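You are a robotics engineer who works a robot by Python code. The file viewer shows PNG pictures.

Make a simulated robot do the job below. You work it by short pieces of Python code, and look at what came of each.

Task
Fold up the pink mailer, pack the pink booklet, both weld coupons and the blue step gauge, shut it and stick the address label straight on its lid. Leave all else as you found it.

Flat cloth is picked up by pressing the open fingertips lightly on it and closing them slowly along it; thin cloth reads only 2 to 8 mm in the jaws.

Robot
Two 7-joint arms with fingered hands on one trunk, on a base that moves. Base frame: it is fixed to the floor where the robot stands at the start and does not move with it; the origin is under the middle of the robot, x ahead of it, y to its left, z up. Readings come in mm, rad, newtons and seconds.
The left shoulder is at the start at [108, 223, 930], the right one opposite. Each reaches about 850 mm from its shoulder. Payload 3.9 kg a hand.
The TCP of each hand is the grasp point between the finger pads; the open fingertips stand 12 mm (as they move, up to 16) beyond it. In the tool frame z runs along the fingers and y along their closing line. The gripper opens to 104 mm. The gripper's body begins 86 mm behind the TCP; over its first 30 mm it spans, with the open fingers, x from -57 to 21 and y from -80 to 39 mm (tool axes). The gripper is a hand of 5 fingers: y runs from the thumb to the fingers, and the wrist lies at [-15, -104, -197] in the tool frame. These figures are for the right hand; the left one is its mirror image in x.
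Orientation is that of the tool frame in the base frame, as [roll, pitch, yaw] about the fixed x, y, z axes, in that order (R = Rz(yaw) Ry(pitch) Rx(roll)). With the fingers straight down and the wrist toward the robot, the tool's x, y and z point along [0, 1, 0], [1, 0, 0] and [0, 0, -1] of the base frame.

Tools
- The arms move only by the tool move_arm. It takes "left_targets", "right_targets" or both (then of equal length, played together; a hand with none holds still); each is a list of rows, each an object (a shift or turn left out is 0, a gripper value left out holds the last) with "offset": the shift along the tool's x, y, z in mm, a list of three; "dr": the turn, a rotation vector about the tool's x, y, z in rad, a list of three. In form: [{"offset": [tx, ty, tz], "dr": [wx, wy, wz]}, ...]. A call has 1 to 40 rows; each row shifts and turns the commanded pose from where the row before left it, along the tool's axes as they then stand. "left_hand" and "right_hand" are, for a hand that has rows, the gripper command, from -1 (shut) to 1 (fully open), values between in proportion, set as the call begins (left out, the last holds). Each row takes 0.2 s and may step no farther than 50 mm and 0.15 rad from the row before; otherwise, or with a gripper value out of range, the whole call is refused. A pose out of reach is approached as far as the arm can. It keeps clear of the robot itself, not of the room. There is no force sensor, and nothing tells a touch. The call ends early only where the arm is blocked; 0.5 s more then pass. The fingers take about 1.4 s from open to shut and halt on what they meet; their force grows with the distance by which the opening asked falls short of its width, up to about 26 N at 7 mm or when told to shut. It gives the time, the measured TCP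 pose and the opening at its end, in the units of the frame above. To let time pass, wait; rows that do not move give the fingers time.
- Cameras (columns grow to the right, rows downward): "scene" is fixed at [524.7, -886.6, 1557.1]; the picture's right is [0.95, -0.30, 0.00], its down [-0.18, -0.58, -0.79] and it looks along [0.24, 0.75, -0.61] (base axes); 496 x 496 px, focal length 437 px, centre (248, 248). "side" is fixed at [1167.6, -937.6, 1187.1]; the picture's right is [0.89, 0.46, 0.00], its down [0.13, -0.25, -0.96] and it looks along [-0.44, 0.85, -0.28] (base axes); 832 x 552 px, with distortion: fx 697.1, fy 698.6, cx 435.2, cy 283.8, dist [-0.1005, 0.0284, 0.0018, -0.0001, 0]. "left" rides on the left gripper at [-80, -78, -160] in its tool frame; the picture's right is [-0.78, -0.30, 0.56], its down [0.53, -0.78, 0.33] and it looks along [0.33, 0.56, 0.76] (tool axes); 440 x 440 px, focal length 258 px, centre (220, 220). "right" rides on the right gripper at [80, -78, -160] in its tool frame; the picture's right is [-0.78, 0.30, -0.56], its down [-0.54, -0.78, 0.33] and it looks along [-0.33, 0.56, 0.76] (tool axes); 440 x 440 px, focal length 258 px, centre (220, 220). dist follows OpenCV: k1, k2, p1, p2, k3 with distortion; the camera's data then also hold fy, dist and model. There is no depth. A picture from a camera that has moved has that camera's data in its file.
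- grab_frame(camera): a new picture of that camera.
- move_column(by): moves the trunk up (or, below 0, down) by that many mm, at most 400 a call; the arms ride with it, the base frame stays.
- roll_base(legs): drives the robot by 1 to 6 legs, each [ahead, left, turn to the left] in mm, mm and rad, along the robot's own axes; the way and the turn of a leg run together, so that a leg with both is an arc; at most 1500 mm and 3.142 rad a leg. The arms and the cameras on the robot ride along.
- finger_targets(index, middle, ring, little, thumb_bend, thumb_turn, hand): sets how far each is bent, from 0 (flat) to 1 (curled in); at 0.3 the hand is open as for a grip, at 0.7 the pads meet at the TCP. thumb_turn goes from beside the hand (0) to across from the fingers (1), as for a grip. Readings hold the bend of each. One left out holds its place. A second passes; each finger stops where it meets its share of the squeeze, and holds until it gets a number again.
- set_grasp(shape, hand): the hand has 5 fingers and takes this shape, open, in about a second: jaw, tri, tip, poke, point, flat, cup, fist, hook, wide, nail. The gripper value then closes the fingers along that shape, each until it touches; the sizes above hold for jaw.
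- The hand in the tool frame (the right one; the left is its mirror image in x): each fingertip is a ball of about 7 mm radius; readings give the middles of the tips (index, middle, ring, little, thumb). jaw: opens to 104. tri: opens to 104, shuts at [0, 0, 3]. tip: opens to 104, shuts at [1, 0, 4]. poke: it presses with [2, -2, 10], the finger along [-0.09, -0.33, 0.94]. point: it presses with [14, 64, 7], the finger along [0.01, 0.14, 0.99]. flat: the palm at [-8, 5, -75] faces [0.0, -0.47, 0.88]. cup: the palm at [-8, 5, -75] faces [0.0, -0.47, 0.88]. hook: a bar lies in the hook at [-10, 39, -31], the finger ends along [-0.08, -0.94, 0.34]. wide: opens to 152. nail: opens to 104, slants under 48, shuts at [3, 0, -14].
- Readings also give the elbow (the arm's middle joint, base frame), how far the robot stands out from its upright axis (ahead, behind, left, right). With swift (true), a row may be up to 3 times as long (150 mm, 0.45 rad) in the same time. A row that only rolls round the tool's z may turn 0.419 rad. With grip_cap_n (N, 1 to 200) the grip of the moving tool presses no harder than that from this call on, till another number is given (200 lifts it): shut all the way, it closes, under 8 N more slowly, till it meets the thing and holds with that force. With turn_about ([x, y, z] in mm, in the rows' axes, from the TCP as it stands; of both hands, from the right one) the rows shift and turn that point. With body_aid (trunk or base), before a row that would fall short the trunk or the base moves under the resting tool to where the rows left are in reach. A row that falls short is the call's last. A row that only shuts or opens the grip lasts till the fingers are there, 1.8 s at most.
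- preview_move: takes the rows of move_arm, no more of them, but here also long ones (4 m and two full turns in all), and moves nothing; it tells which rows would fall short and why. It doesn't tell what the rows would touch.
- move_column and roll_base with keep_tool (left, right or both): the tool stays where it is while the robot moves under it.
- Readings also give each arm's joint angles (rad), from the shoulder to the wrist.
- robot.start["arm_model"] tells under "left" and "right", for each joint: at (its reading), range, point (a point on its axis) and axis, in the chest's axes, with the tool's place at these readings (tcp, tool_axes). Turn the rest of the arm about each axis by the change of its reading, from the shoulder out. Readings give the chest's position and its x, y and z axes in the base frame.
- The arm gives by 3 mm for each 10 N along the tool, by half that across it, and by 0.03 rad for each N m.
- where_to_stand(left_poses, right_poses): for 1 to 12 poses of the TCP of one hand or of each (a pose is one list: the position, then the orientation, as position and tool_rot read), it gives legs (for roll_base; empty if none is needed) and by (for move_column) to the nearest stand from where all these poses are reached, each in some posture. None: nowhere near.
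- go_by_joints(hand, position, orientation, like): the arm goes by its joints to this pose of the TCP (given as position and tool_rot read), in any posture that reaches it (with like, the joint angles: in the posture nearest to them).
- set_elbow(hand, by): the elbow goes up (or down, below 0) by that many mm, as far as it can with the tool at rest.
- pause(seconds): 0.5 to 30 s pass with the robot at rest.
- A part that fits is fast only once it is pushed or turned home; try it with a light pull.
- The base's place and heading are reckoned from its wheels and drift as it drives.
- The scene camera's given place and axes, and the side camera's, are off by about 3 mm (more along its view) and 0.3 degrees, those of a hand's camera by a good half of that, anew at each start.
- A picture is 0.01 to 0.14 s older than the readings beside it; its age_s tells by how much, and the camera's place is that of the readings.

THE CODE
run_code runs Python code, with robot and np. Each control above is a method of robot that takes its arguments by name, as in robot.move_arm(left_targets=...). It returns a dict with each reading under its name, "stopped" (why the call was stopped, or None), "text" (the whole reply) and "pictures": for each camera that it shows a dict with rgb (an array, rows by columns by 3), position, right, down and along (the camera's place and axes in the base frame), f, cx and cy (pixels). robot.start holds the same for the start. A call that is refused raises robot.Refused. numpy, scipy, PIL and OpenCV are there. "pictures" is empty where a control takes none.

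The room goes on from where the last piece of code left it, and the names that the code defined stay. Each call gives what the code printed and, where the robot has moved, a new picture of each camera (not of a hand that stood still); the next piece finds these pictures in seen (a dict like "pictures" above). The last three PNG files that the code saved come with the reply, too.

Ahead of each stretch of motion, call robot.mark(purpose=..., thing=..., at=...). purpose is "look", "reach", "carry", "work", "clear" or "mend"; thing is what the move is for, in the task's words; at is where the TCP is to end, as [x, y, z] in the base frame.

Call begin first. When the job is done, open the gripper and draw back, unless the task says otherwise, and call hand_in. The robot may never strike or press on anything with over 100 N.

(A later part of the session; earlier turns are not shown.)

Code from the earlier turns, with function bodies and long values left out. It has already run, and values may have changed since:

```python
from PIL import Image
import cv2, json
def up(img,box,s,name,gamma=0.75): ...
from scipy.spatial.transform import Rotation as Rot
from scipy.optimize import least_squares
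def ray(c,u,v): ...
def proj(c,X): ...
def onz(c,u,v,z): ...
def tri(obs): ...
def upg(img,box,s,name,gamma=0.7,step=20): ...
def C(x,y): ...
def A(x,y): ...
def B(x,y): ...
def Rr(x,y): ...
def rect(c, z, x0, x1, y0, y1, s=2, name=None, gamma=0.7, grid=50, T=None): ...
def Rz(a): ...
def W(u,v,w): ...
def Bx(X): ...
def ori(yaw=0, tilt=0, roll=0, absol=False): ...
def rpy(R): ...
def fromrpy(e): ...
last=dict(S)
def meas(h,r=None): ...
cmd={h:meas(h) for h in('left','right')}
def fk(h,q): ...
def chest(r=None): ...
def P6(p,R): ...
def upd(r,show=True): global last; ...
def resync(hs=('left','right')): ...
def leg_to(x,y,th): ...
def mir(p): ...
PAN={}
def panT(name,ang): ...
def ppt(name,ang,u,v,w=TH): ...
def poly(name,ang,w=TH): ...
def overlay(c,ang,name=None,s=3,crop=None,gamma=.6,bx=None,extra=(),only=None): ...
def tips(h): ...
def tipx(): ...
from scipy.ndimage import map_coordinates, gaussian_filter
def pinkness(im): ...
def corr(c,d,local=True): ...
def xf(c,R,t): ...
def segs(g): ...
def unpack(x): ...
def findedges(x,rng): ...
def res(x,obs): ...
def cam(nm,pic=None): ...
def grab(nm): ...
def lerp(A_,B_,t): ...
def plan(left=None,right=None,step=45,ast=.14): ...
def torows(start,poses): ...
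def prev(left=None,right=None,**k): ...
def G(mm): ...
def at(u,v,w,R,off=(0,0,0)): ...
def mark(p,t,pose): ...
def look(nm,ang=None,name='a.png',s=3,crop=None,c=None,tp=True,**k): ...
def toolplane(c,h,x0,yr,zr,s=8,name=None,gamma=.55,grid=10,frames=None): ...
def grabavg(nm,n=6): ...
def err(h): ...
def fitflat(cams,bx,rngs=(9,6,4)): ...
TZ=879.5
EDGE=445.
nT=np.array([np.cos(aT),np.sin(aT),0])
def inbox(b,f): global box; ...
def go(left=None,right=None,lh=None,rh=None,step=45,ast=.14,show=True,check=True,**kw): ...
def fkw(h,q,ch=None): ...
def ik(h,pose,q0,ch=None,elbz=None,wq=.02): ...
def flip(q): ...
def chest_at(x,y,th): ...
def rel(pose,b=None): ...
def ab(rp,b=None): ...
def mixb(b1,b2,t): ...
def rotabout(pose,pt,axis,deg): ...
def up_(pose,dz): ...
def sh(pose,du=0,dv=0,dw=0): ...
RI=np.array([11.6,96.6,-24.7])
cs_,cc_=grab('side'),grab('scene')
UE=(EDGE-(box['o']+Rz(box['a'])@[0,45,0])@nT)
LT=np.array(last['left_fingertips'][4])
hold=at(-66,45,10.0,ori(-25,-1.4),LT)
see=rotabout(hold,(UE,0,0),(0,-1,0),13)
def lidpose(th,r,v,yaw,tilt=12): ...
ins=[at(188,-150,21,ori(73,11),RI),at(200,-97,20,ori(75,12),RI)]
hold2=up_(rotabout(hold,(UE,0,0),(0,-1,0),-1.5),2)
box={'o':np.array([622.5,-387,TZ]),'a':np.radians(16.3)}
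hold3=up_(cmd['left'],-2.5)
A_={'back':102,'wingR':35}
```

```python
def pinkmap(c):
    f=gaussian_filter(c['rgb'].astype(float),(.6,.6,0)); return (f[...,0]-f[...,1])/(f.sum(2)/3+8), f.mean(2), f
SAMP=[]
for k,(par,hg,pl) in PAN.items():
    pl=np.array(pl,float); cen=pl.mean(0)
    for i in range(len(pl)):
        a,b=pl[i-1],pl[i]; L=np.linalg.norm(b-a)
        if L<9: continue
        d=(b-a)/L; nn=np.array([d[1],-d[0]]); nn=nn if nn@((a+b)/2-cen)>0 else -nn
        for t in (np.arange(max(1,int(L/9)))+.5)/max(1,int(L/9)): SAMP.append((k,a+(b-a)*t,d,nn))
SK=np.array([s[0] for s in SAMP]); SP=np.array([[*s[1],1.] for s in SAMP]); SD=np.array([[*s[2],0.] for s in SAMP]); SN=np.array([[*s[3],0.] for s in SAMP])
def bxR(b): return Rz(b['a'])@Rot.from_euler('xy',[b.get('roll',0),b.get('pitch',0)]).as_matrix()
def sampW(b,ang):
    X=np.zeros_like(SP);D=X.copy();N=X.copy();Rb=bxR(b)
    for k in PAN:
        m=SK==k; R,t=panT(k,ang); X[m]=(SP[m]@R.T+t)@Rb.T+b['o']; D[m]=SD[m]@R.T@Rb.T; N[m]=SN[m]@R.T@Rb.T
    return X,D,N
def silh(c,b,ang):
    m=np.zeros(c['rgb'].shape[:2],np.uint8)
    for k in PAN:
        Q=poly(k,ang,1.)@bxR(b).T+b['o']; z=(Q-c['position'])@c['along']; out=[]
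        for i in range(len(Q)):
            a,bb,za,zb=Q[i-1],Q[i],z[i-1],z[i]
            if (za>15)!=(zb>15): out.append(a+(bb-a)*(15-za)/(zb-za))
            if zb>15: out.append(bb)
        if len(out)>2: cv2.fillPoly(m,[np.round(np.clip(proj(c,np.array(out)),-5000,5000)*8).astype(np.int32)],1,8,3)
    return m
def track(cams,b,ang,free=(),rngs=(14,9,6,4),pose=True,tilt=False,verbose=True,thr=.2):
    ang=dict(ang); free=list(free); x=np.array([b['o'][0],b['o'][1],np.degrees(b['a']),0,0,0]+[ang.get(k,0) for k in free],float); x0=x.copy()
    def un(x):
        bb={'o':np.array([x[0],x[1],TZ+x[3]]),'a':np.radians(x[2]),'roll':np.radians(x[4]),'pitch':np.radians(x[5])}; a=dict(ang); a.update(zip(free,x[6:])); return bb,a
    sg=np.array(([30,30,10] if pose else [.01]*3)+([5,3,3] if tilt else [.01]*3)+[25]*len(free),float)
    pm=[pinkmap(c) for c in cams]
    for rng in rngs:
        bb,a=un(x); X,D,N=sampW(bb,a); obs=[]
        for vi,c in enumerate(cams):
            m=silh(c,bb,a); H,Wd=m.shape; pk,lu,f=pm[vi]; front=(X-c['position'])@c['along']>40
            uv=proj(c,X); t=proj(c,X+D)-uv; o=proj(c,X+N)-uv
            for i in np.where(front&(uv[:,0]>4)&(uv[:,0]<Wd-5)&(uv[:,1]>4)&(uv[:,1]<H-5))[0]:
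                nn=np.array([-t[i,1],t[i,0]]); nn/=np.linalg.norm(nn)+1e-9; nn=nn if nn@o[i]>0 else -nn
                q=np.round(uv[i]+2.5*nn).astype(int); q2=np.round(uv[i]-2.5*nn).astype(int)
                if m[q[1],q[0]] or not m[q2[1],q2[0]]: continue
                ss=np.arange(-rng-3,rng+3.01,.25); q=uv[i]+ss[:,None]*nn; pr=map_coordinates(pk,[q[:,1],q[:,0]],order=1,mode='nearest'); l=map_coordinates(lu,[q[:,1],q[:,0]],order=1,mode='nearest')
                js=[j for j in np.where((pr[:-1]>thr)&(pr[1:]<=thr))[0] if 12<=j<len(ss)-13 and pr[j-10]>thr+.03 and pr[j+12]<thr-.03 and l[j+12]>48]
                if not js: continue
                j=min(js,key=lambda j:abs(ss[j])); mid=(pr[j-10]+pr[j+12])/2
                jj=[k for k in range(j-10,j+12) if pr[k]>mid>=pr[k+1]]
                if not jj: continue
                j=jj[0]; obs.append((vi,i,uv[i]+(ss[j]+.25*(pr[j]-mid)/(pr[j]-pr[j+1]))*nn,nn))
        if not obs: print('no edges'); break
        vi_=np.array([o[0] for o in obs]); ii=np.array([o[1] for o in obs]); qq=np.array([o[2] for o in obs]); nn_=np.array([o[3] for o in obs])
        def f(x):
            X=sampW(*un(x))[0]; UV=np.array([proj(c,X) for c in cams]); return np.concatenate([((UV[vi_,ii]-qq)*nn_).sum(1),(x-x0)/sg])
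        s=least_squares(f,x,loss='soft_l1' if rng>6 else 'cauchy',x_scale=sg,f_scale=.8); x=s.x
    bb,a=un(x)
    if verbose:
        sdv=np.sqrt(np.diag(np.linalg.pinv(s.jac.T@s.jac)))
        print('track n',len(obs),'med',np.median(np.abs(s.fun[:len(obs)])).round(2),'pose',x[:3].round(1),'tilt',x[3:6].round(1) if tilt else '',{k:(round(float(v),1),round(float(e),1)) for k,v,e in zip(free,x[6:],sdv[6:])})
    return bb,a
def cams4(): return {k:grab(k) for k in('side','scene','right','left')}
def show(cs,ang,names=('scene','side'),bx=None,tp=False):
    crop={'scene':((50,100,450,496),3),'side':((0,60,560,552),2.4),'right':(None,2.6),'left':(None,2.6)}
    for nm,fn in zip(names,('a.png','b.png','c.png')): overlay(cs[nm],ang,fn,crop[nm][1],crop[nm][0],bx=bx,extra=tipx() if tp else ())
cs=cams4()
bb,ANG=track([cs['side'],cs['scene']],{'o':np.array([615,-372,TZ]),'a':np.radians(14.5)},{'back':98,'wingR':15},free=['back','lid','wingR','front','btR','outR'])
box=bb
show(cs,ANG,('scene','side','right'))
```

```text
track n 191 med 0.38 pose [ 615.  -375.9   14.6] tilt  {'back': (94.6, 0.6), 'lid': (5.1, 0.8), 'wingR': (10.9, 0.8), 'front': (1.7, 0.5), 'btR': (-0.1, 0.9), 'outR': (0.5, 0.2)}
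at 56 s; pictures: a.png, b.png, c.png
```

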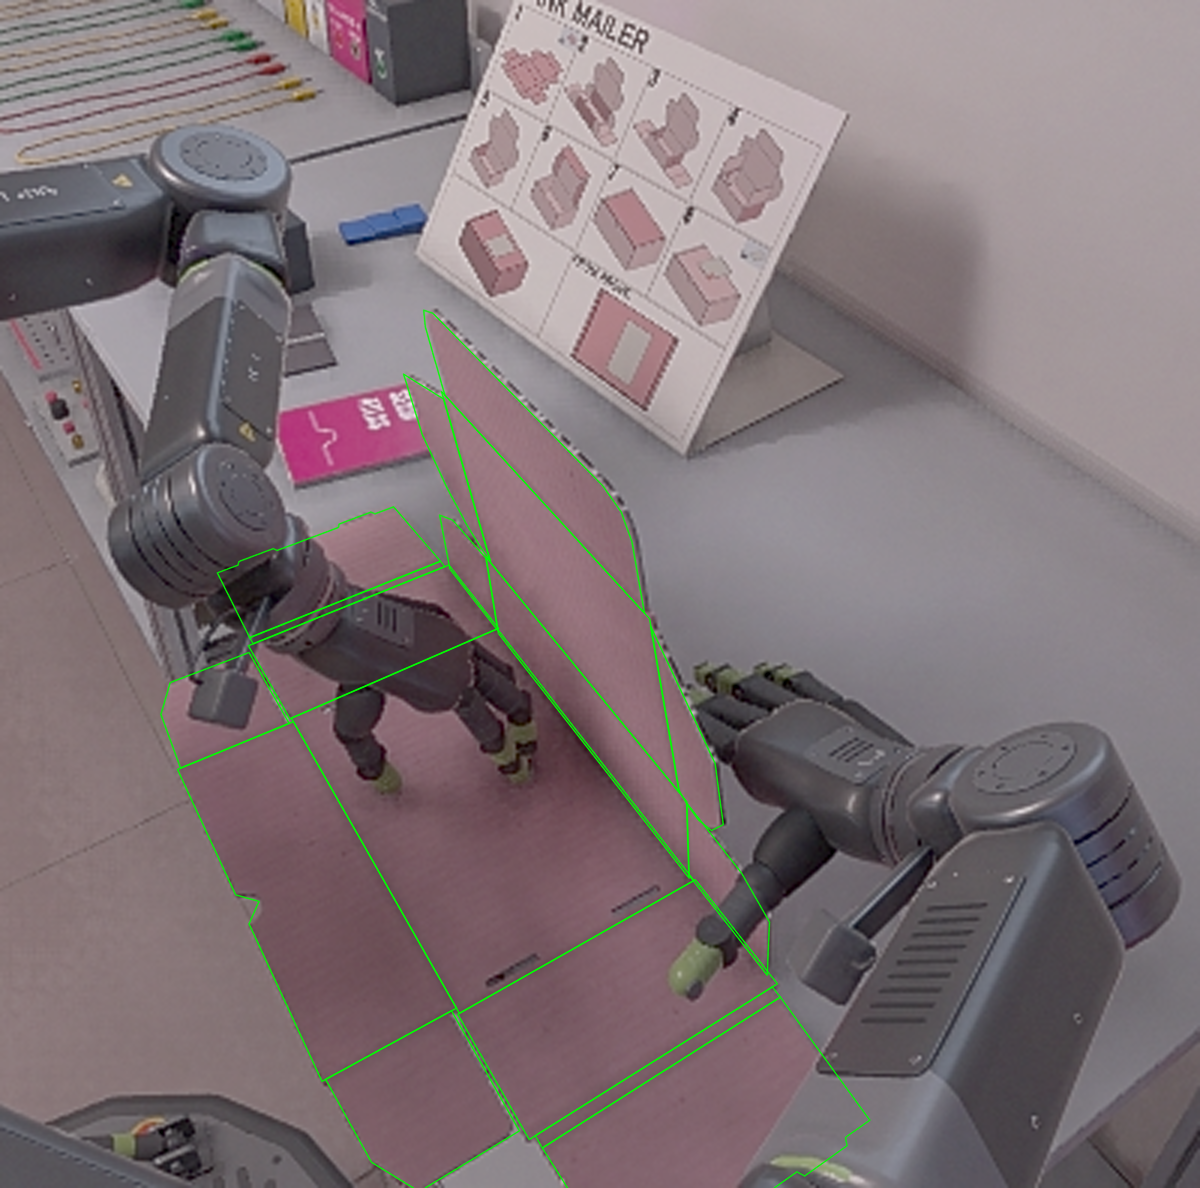

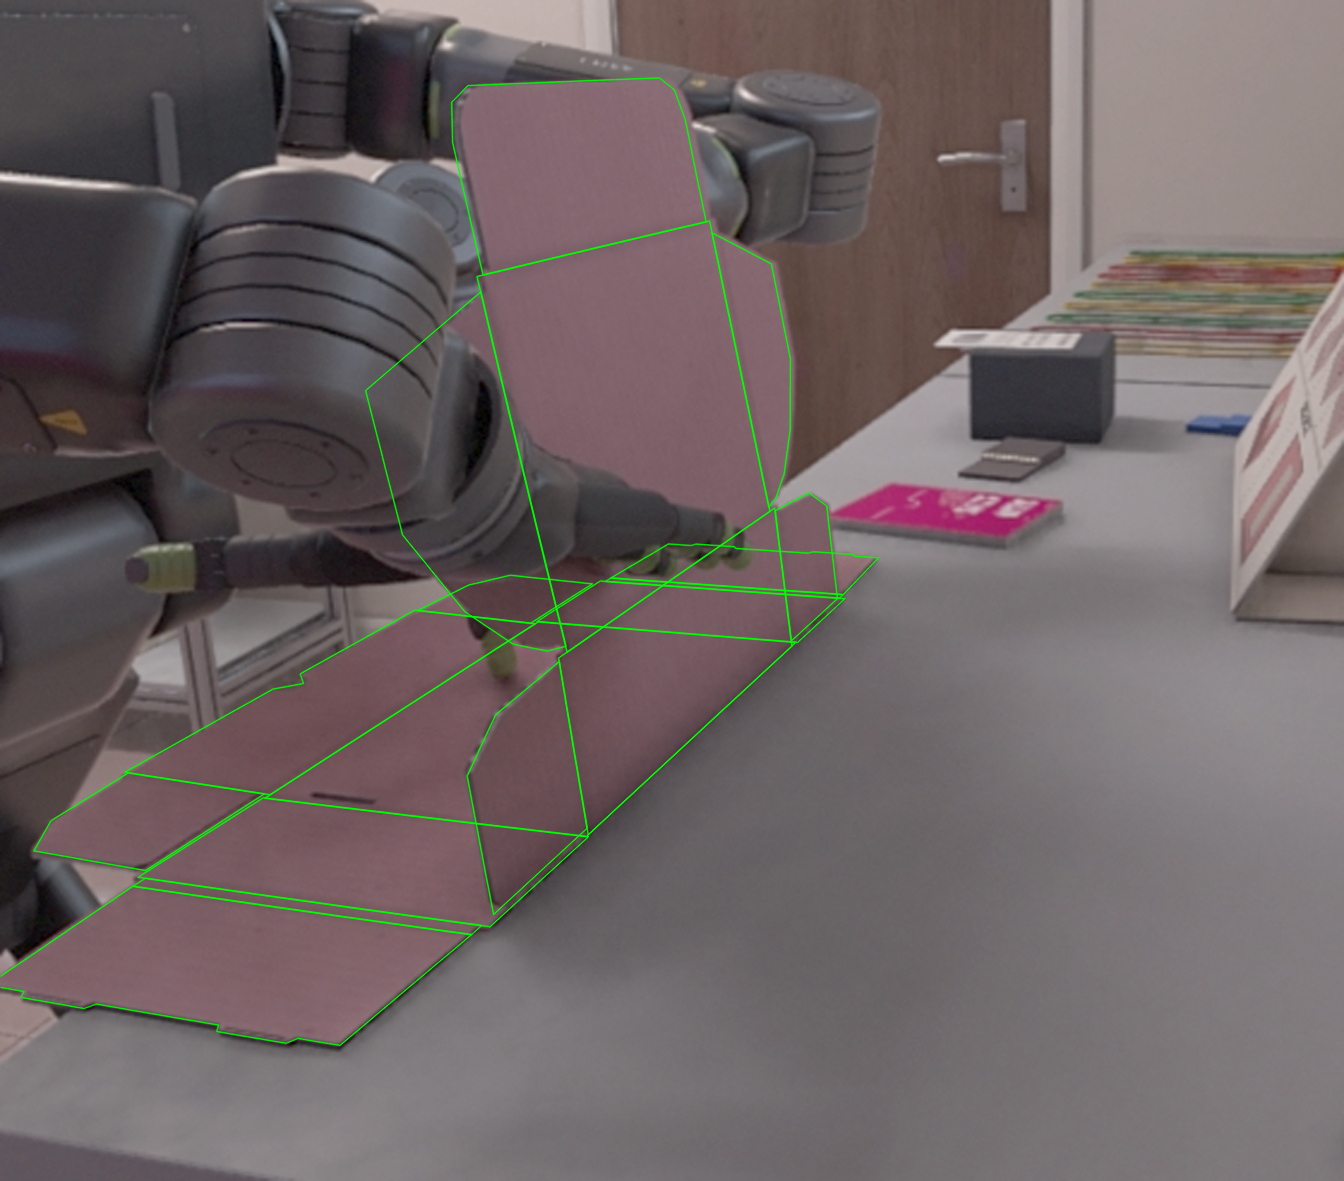

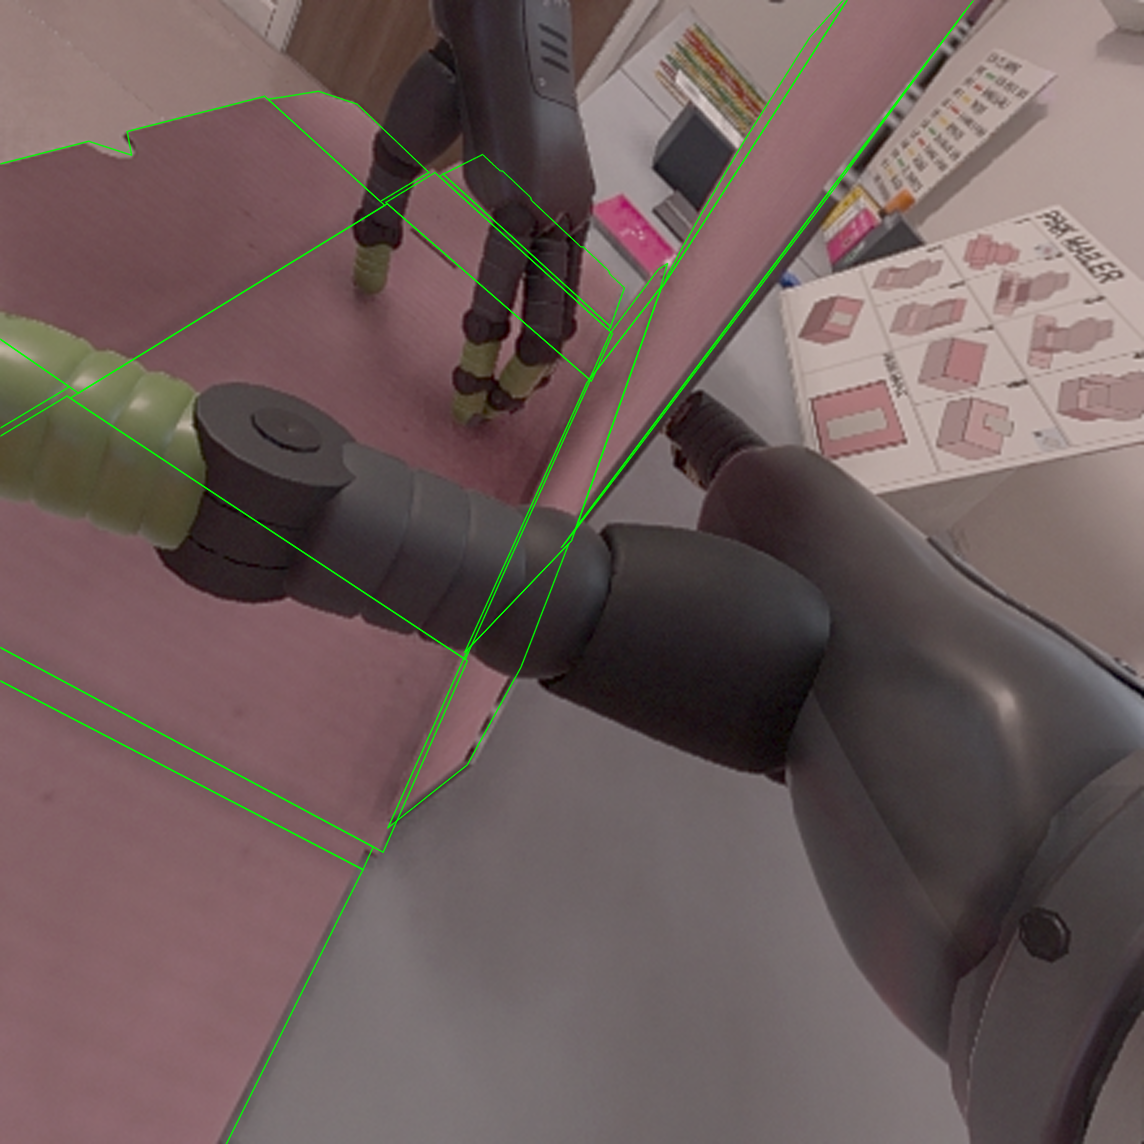

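```python
print(Bx(tips('left')).round(1)); print(Bx(tips('right')).round(1))
mark('work','pink mailer',lidpose(118,104,-70,92))
go(right=[lidpose(108,106,-72,92),lidpose(118,104,-70,92)],step=12,show=False)
cs=cams4(); box,ANG=track([cs['side'],cs['scene']],box,{**ANG,'back':114},free=['back','lid','wingR'])
show(cs,ANG,('scene',))
a_=Image.open('a.png').copy(); a_.save('c.png')
mark('clear','pink mailer',lidpose(74,104,-100,92))
go(right=[lidpose(100,104,-72,92),lidpose(74,104,-100,92)],step=14)
cs=cams4(); box,ANG=track([cs['side'],cs['scene']],box,{**ANG,'back':92,'lid':0},free=['back','lid','wingR'],rngs=(25,14,9,6,4))
show(cs,ANG,('scene','side'))
```

```text
[[ 25.9  -6.9  12.1]
 [ 31.3   4.8  10.1]
 [ 40.5  23.1  13.6]
 [ 42.1  40.5  33. ]
 [-45.7  29.8  11.8]]
[[  72.7  -71.7  109.9]
 [  91.4  -63.7  102.3]
 [ 115.9  -68.7  109.5]
 [ 138.3  -92.3  117.3]
 [ -15.5 -232.   143.2]]
track n 199 med 0.38 pose [ 613.5 -376.    13.7] tilt  {'back': (111.6, 0.4), 'lid': (5.1, 0.5), 'wingR': (12.2, 3.9)}
t 58.9 stopped: None
left box [-28.   20.5  16.3] err(box) [ 1.7 -3.8  4.8] rot 2.0 w 66.4 q [ 1.42  0.42 -1.74  2.27  0.65 -1.49  1.62] elb [ 524.  -23. 1124.]
right box [ 129.9 -189.4   55.3] err(box) [ 0.4 -0.5  1.1] rot 0.4 w 169.0 q [ 1.49  0.73 -1.63  1.12  2.43 -1.29 -1.54] elb [ 566. -790. 1154.]
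track n 153 med 0.37 pose [ 611.4 -376.    13.9] tilt  {'back': (73.3, 0.5), 'lid': (2.1, 0.7), 'wingR': (11.9, 1.5)}
at 59 s; pictures: scene, right, left, side, c.png, a.png, b.png
```

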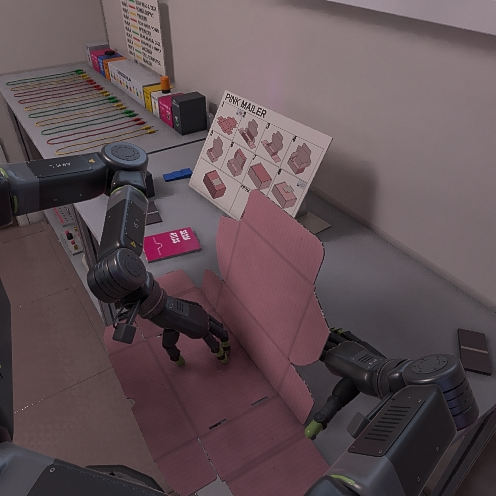

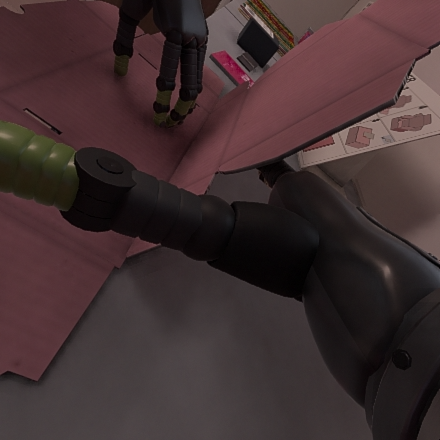

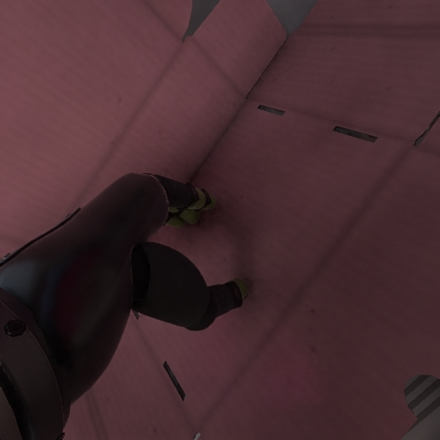

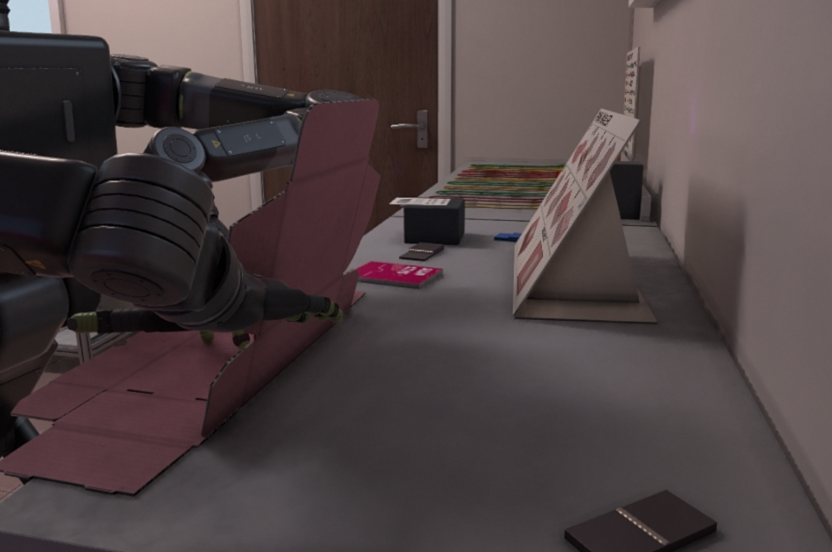

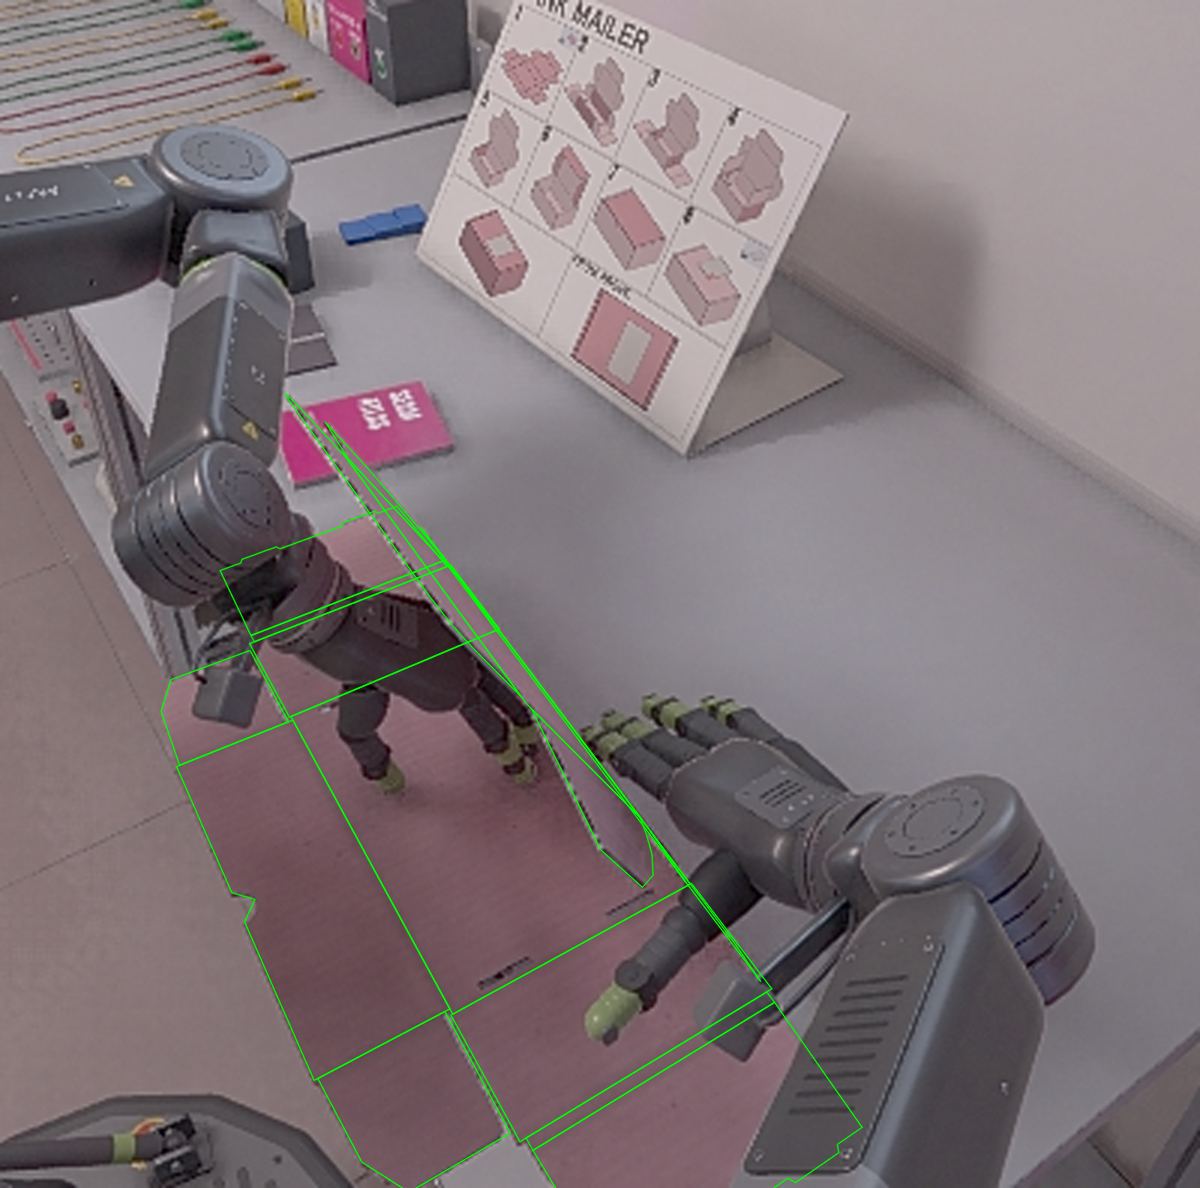

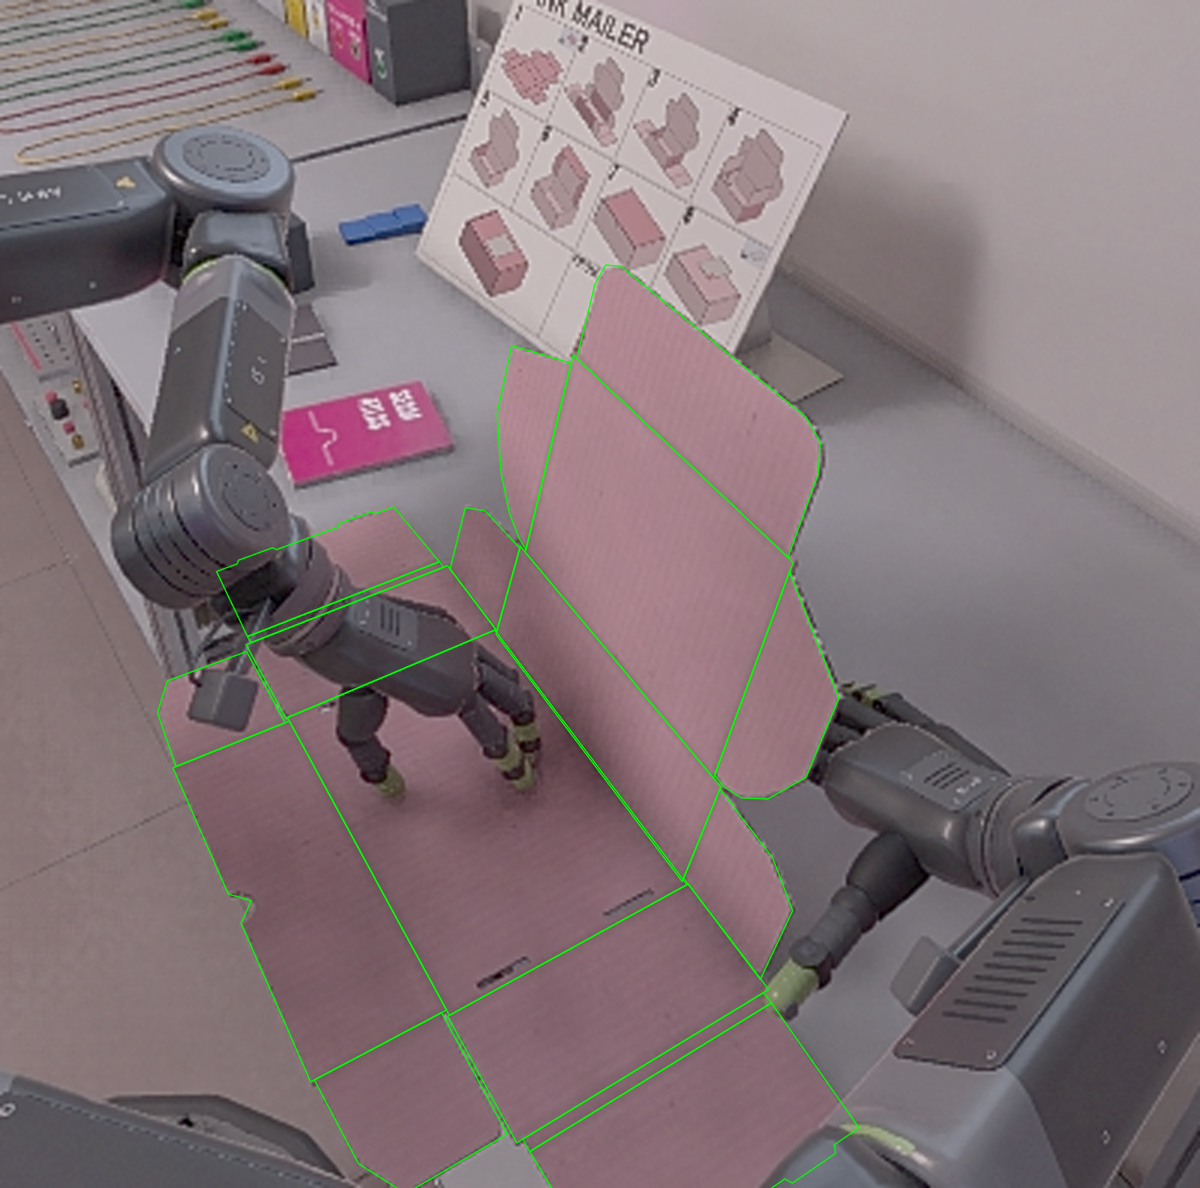

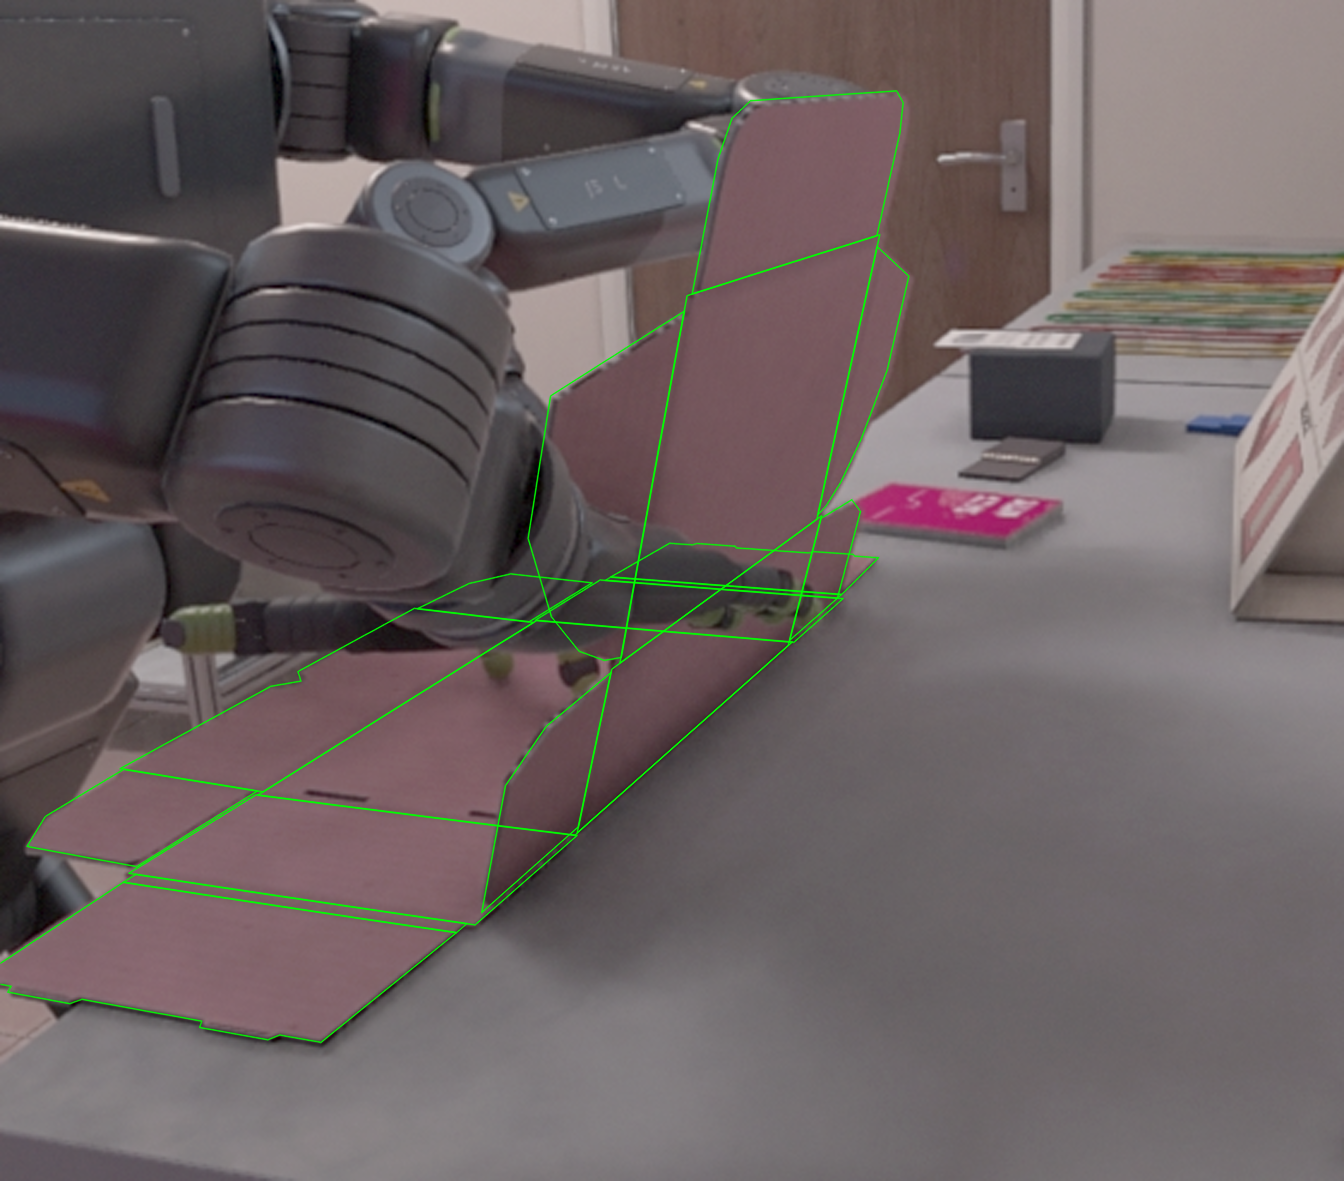

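```python
mark('clear','pink mailer',lidpose(52,106,-100,88))
go(right=[lidpose(52,106,-100,88)],step=14)
cs=cams4(); box,ANG=track([cs['side'],cs['scene']],box,{**ANG,'back':64,'lid':0},free=['back','lid','wingR'],rngs=(30,20,14,9,6,4))
show(cs,ANG,('scene','side','right'))
```

```text
t 60.9 stopped: None
left box [-25.3  25.2  16.1] err(box) [2.4 1.4 4.6] rot 1.6 w 66.1 q [ 1.42  0.42 -1.74  2.27  0.66 -1.5   1.63] elb [ 524.  -23. 1124.]
right box [ 159.5 -187.1   37.1] err(box) [1.1 2.6 2.4] rot 0.2 w 168.5 q [ 1.45  0.65 -1.61  0.97  2.42 -1.27 -1.55] elb [ 579. -767. 1140.]
track n 142 med 0.3 pose [ 611.2 -375.6   13.9] tilt  {'back': (67.1, 0.5), 'lid': (0.9, 0.7), 'wingR': (11.6, 1.1)}
at 61 s; pictures: scene, right, left, side, a.png, b.png, c.png
```

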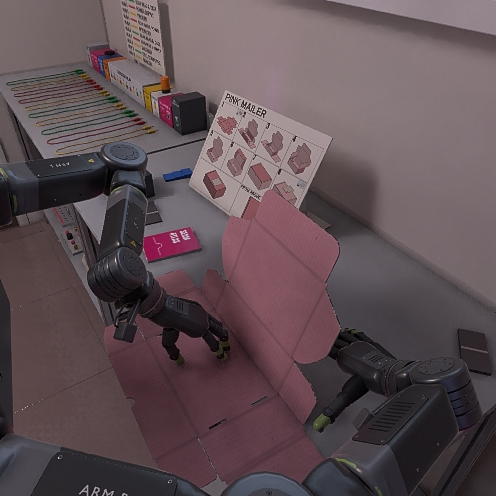

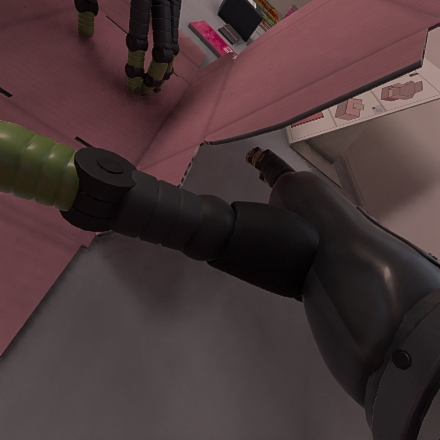

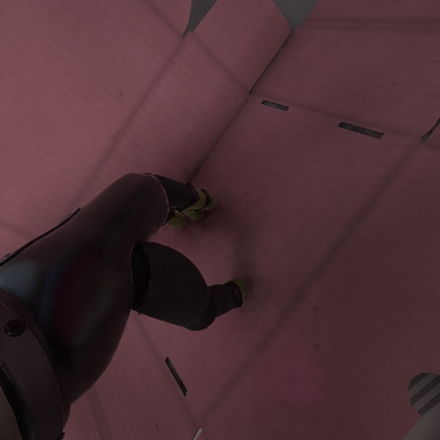

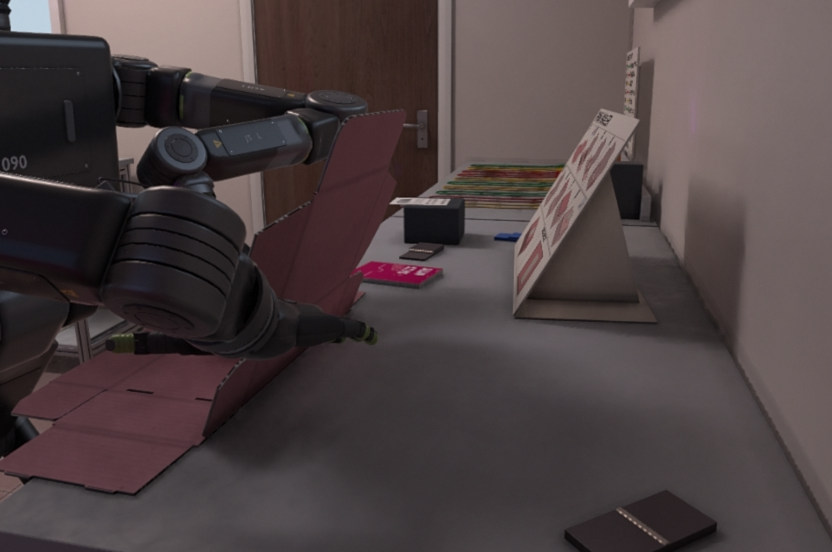

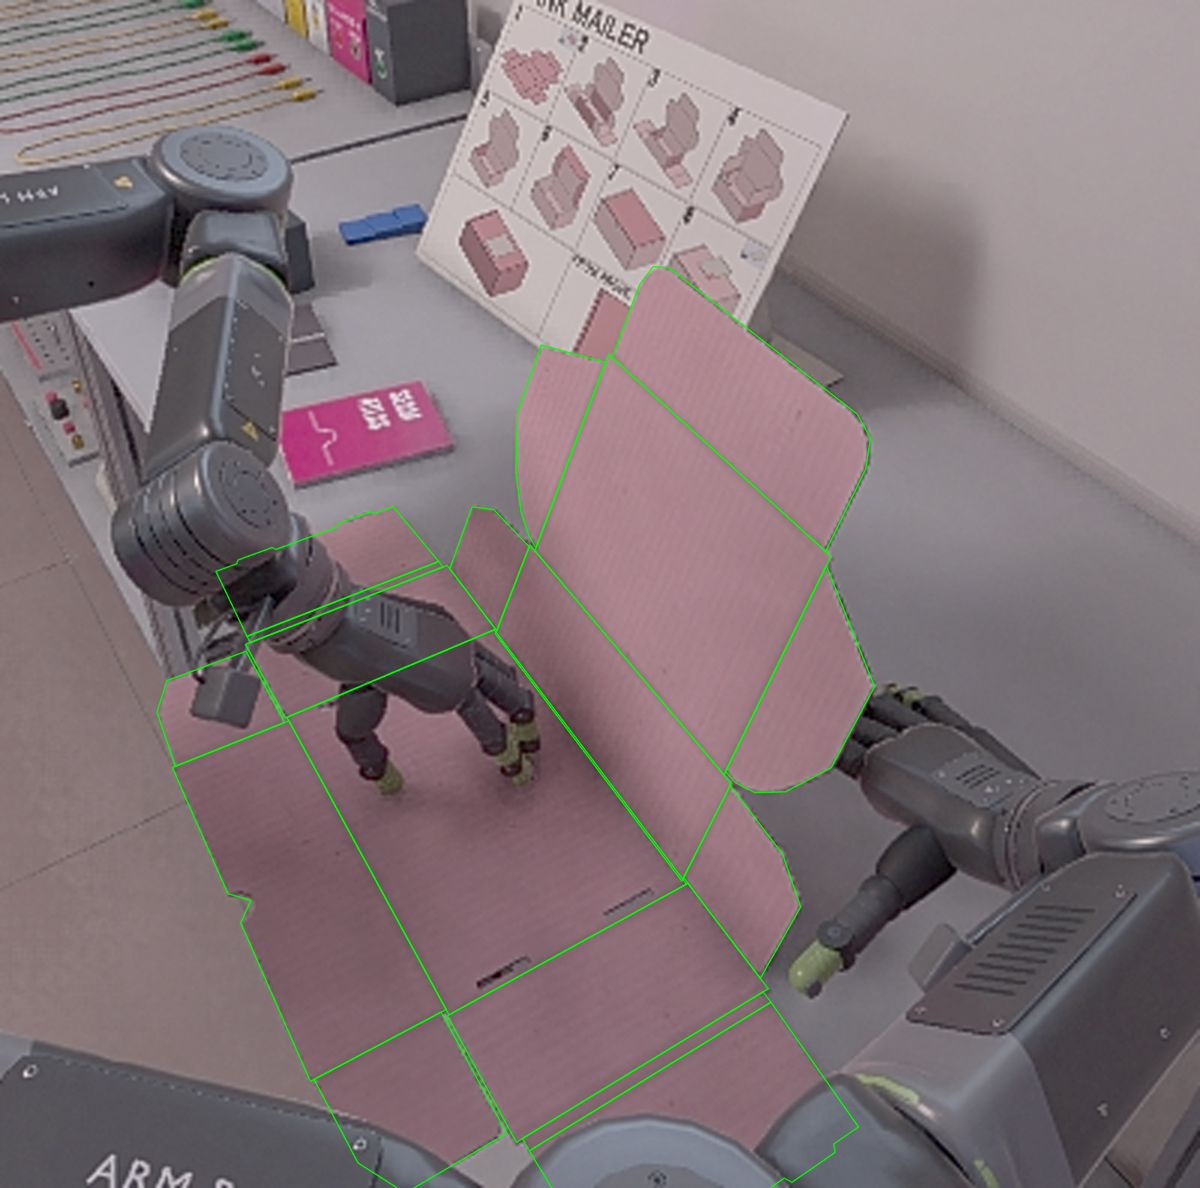

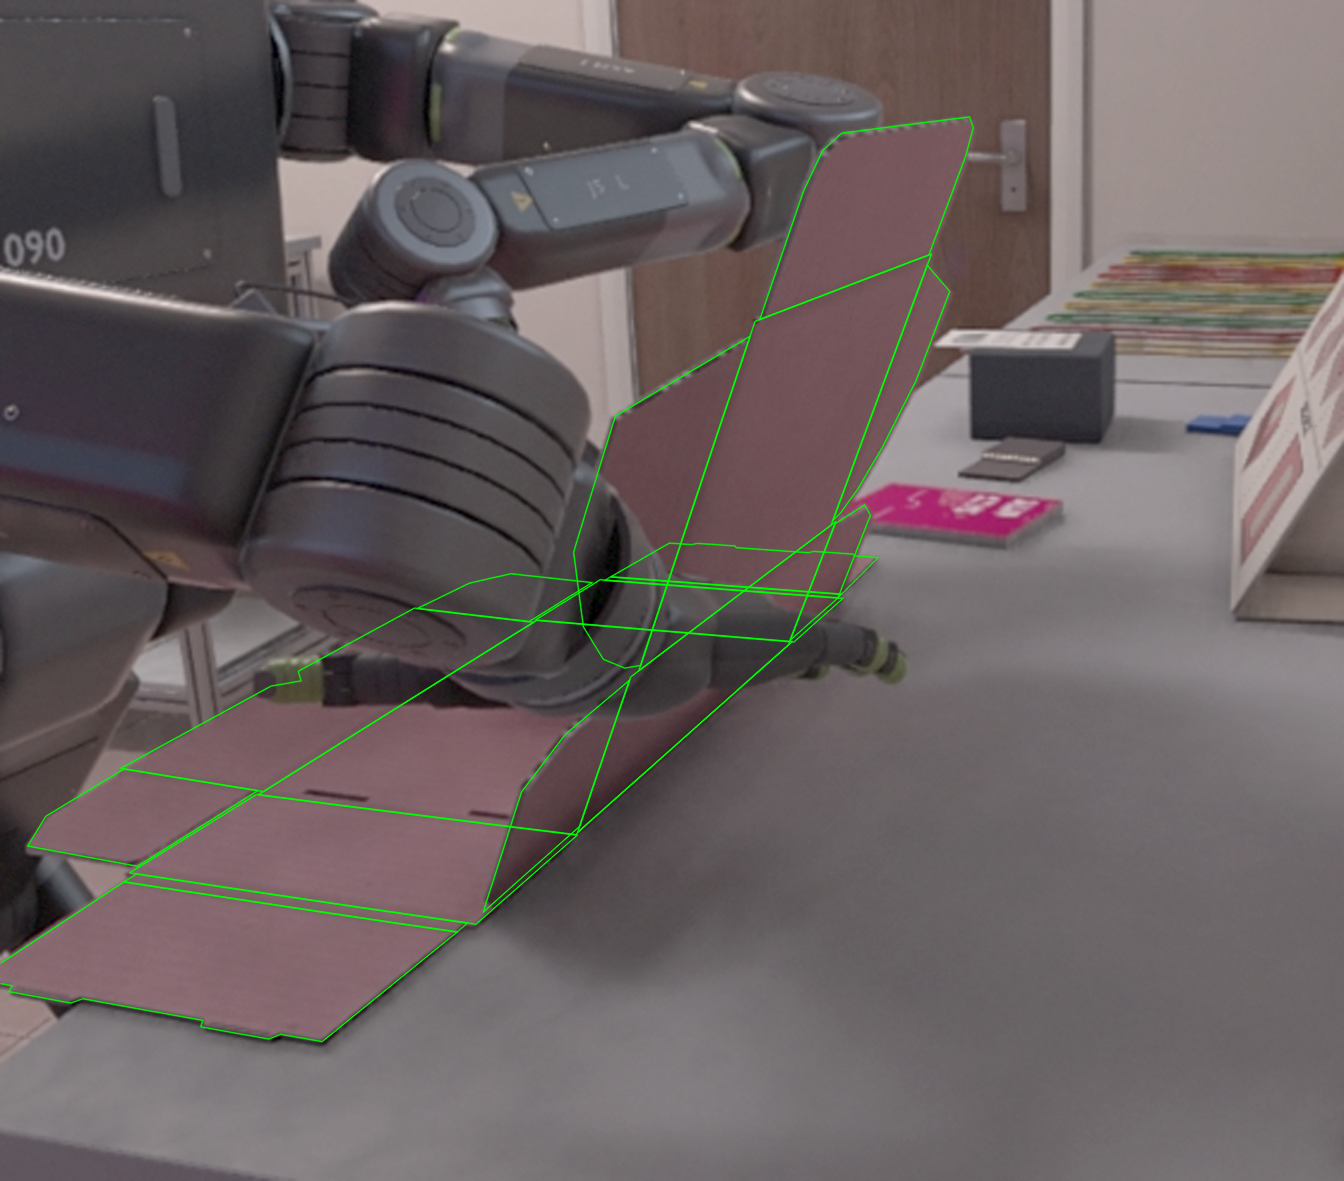

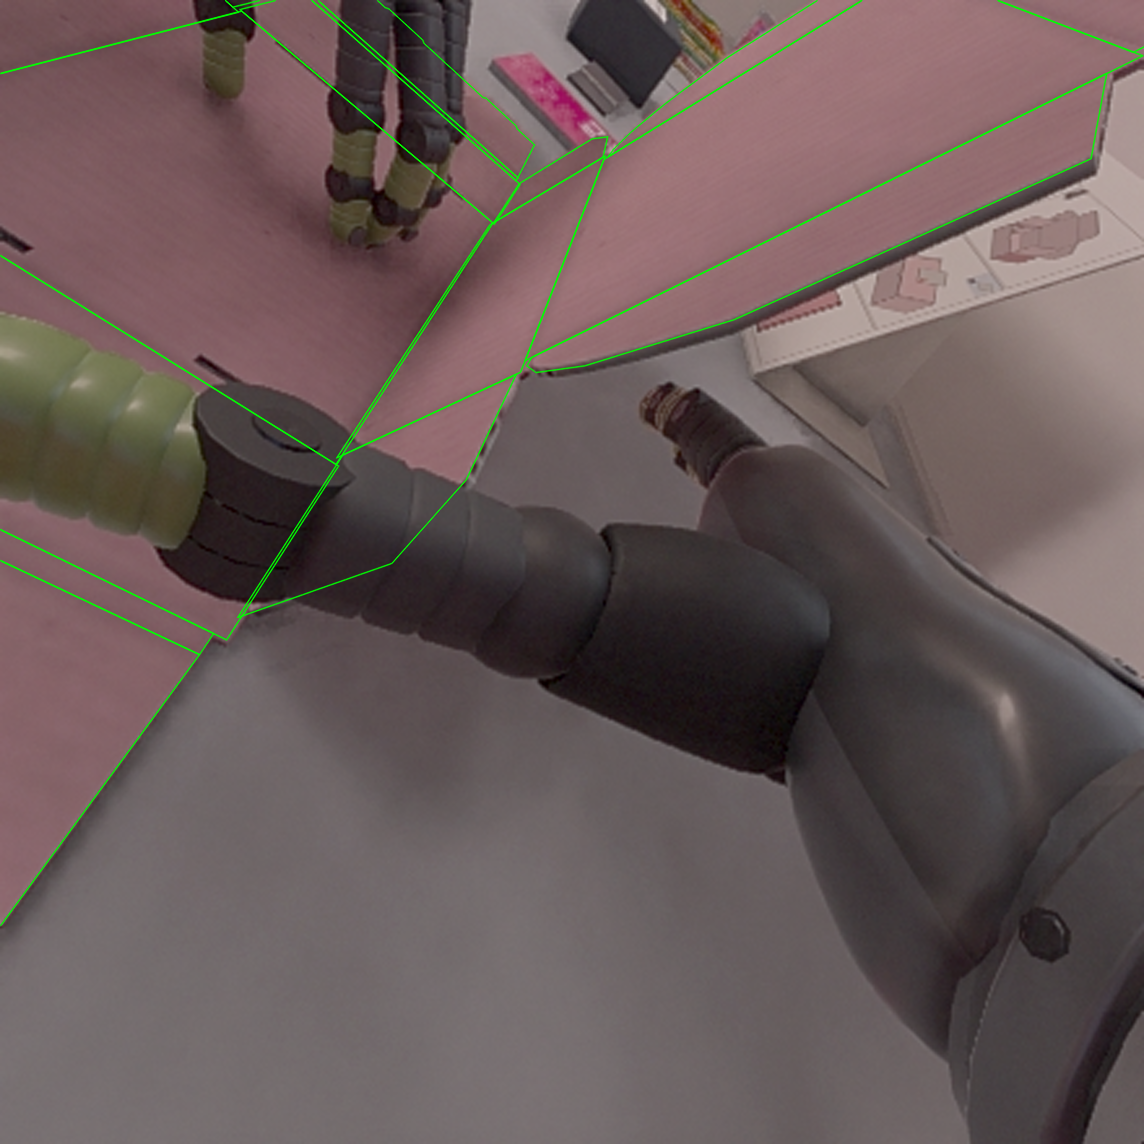

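```python
st=W(-465,0,0); L=leg_to(st[0],st[1],box['a']); print(st,L)
rwait=lidpose(55,112,-108,74)
ch2=chest_at(st[0],st[1],box['a']); print(ik('right',rwait,np.array(last['right_joint angles']),ch2))
mark('clear','pink mailer',up_(cmd['left'],32))
go([up_(cmd['left'],32)],[rwait],step=20)
resync()
mark('reach','pink mailer',rwait)
r=robot.roll_base(legs=[L],keep_tool='right'); upd(r,False); print(r['stopped'],r['robot x, y, heading'],(meas('right')[0]-cmd['right'][0]).round(1)); resync(); upd(r)
upd(robot.finger_targets(hand='left',index=.035,middle=0,ring=.025,little=.17,thumb_bend=.7,thumb_turn=0),False)
print(last['left_fingertips'])
cs=cams4(); box,ANG=track([cs['side'],cs['scene']],box,ANG,free=['back','lid','wingR'])
track([cs['left'],cs['right']],box,ANG)
show(cs,ANG,('left','right'))
```

```text
[ 159.75372548 -487.22295934  879.49953696] [-100.61430459167956, -74.40724913679243, 0.12346881088143491]
(array([ 1.45940108,  0.65306634, -1.60568365,  0.95860057,  2.37325539,
       -1.02416891, -1.2916369 ]), np.float64(1.9241715866082352e-05), array([ 535.24505719, -816.90644334, 1143.77430068]))
t 62.6 stopped: None
left box [-28.6  24.7  41.6] err(box) [-1.1  1.2 -1.9] rot 0.3 w 66.0 q [ 1.46  0.43 -1.68  2.29  0.76 -1.52  1.6 ] elb [ 522.  -24. 1142.]
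right box [ 135.5 -197.6   44.7] err(box) [-0.2 -0.5  1.4] rot 0.1 w 168.5 q [ 1.48  0.87 -1.66  1.33  2.37 -0.97 -1.29] elb [ 539. -827. 1157.]
None [156.5, -491.3, 0.237] [ 1.8 -1.8  1.1]
t 65.8 stopped: None
left box [-129.4   -5.    42.1] err(box) [0. 0. 0.] rot 0.0 w 66.0 q [ 1.47  0.43 -1.67  2.3   0.78 -1.53  1.6 ] elb [ 394.  -85. 1139.]
right box [ 136.8 -199.8   45.8] err(box) [0. 0. 0.] rot 0.0 w 168.5 q [ 1.5   0.67 -1.66  0.98  2.42 -1.01 -1.3 ] elb [ 534. -821. 1151.]
[[-10.0, 81.4, -8.7], [10.1, 101.8, -15.9], [30.9, 95.7, -21.3], [47.1, 64.7, -25.1], [-35.7, -10.2, -1.5]]
track n 159 med 0.32 pose [ 611.5 -375.6   13.9] tilt  {'back': (67.2, 0.5), 'lid': (0.8, 0.7), 'wingR': (11.3, 0.7)}
track n 95 med 0.97 pose [ 612.2 -377.8   13.6] tilt  {}
at 67 s; pictures: scene, right, left, side, a.png, b.png
```

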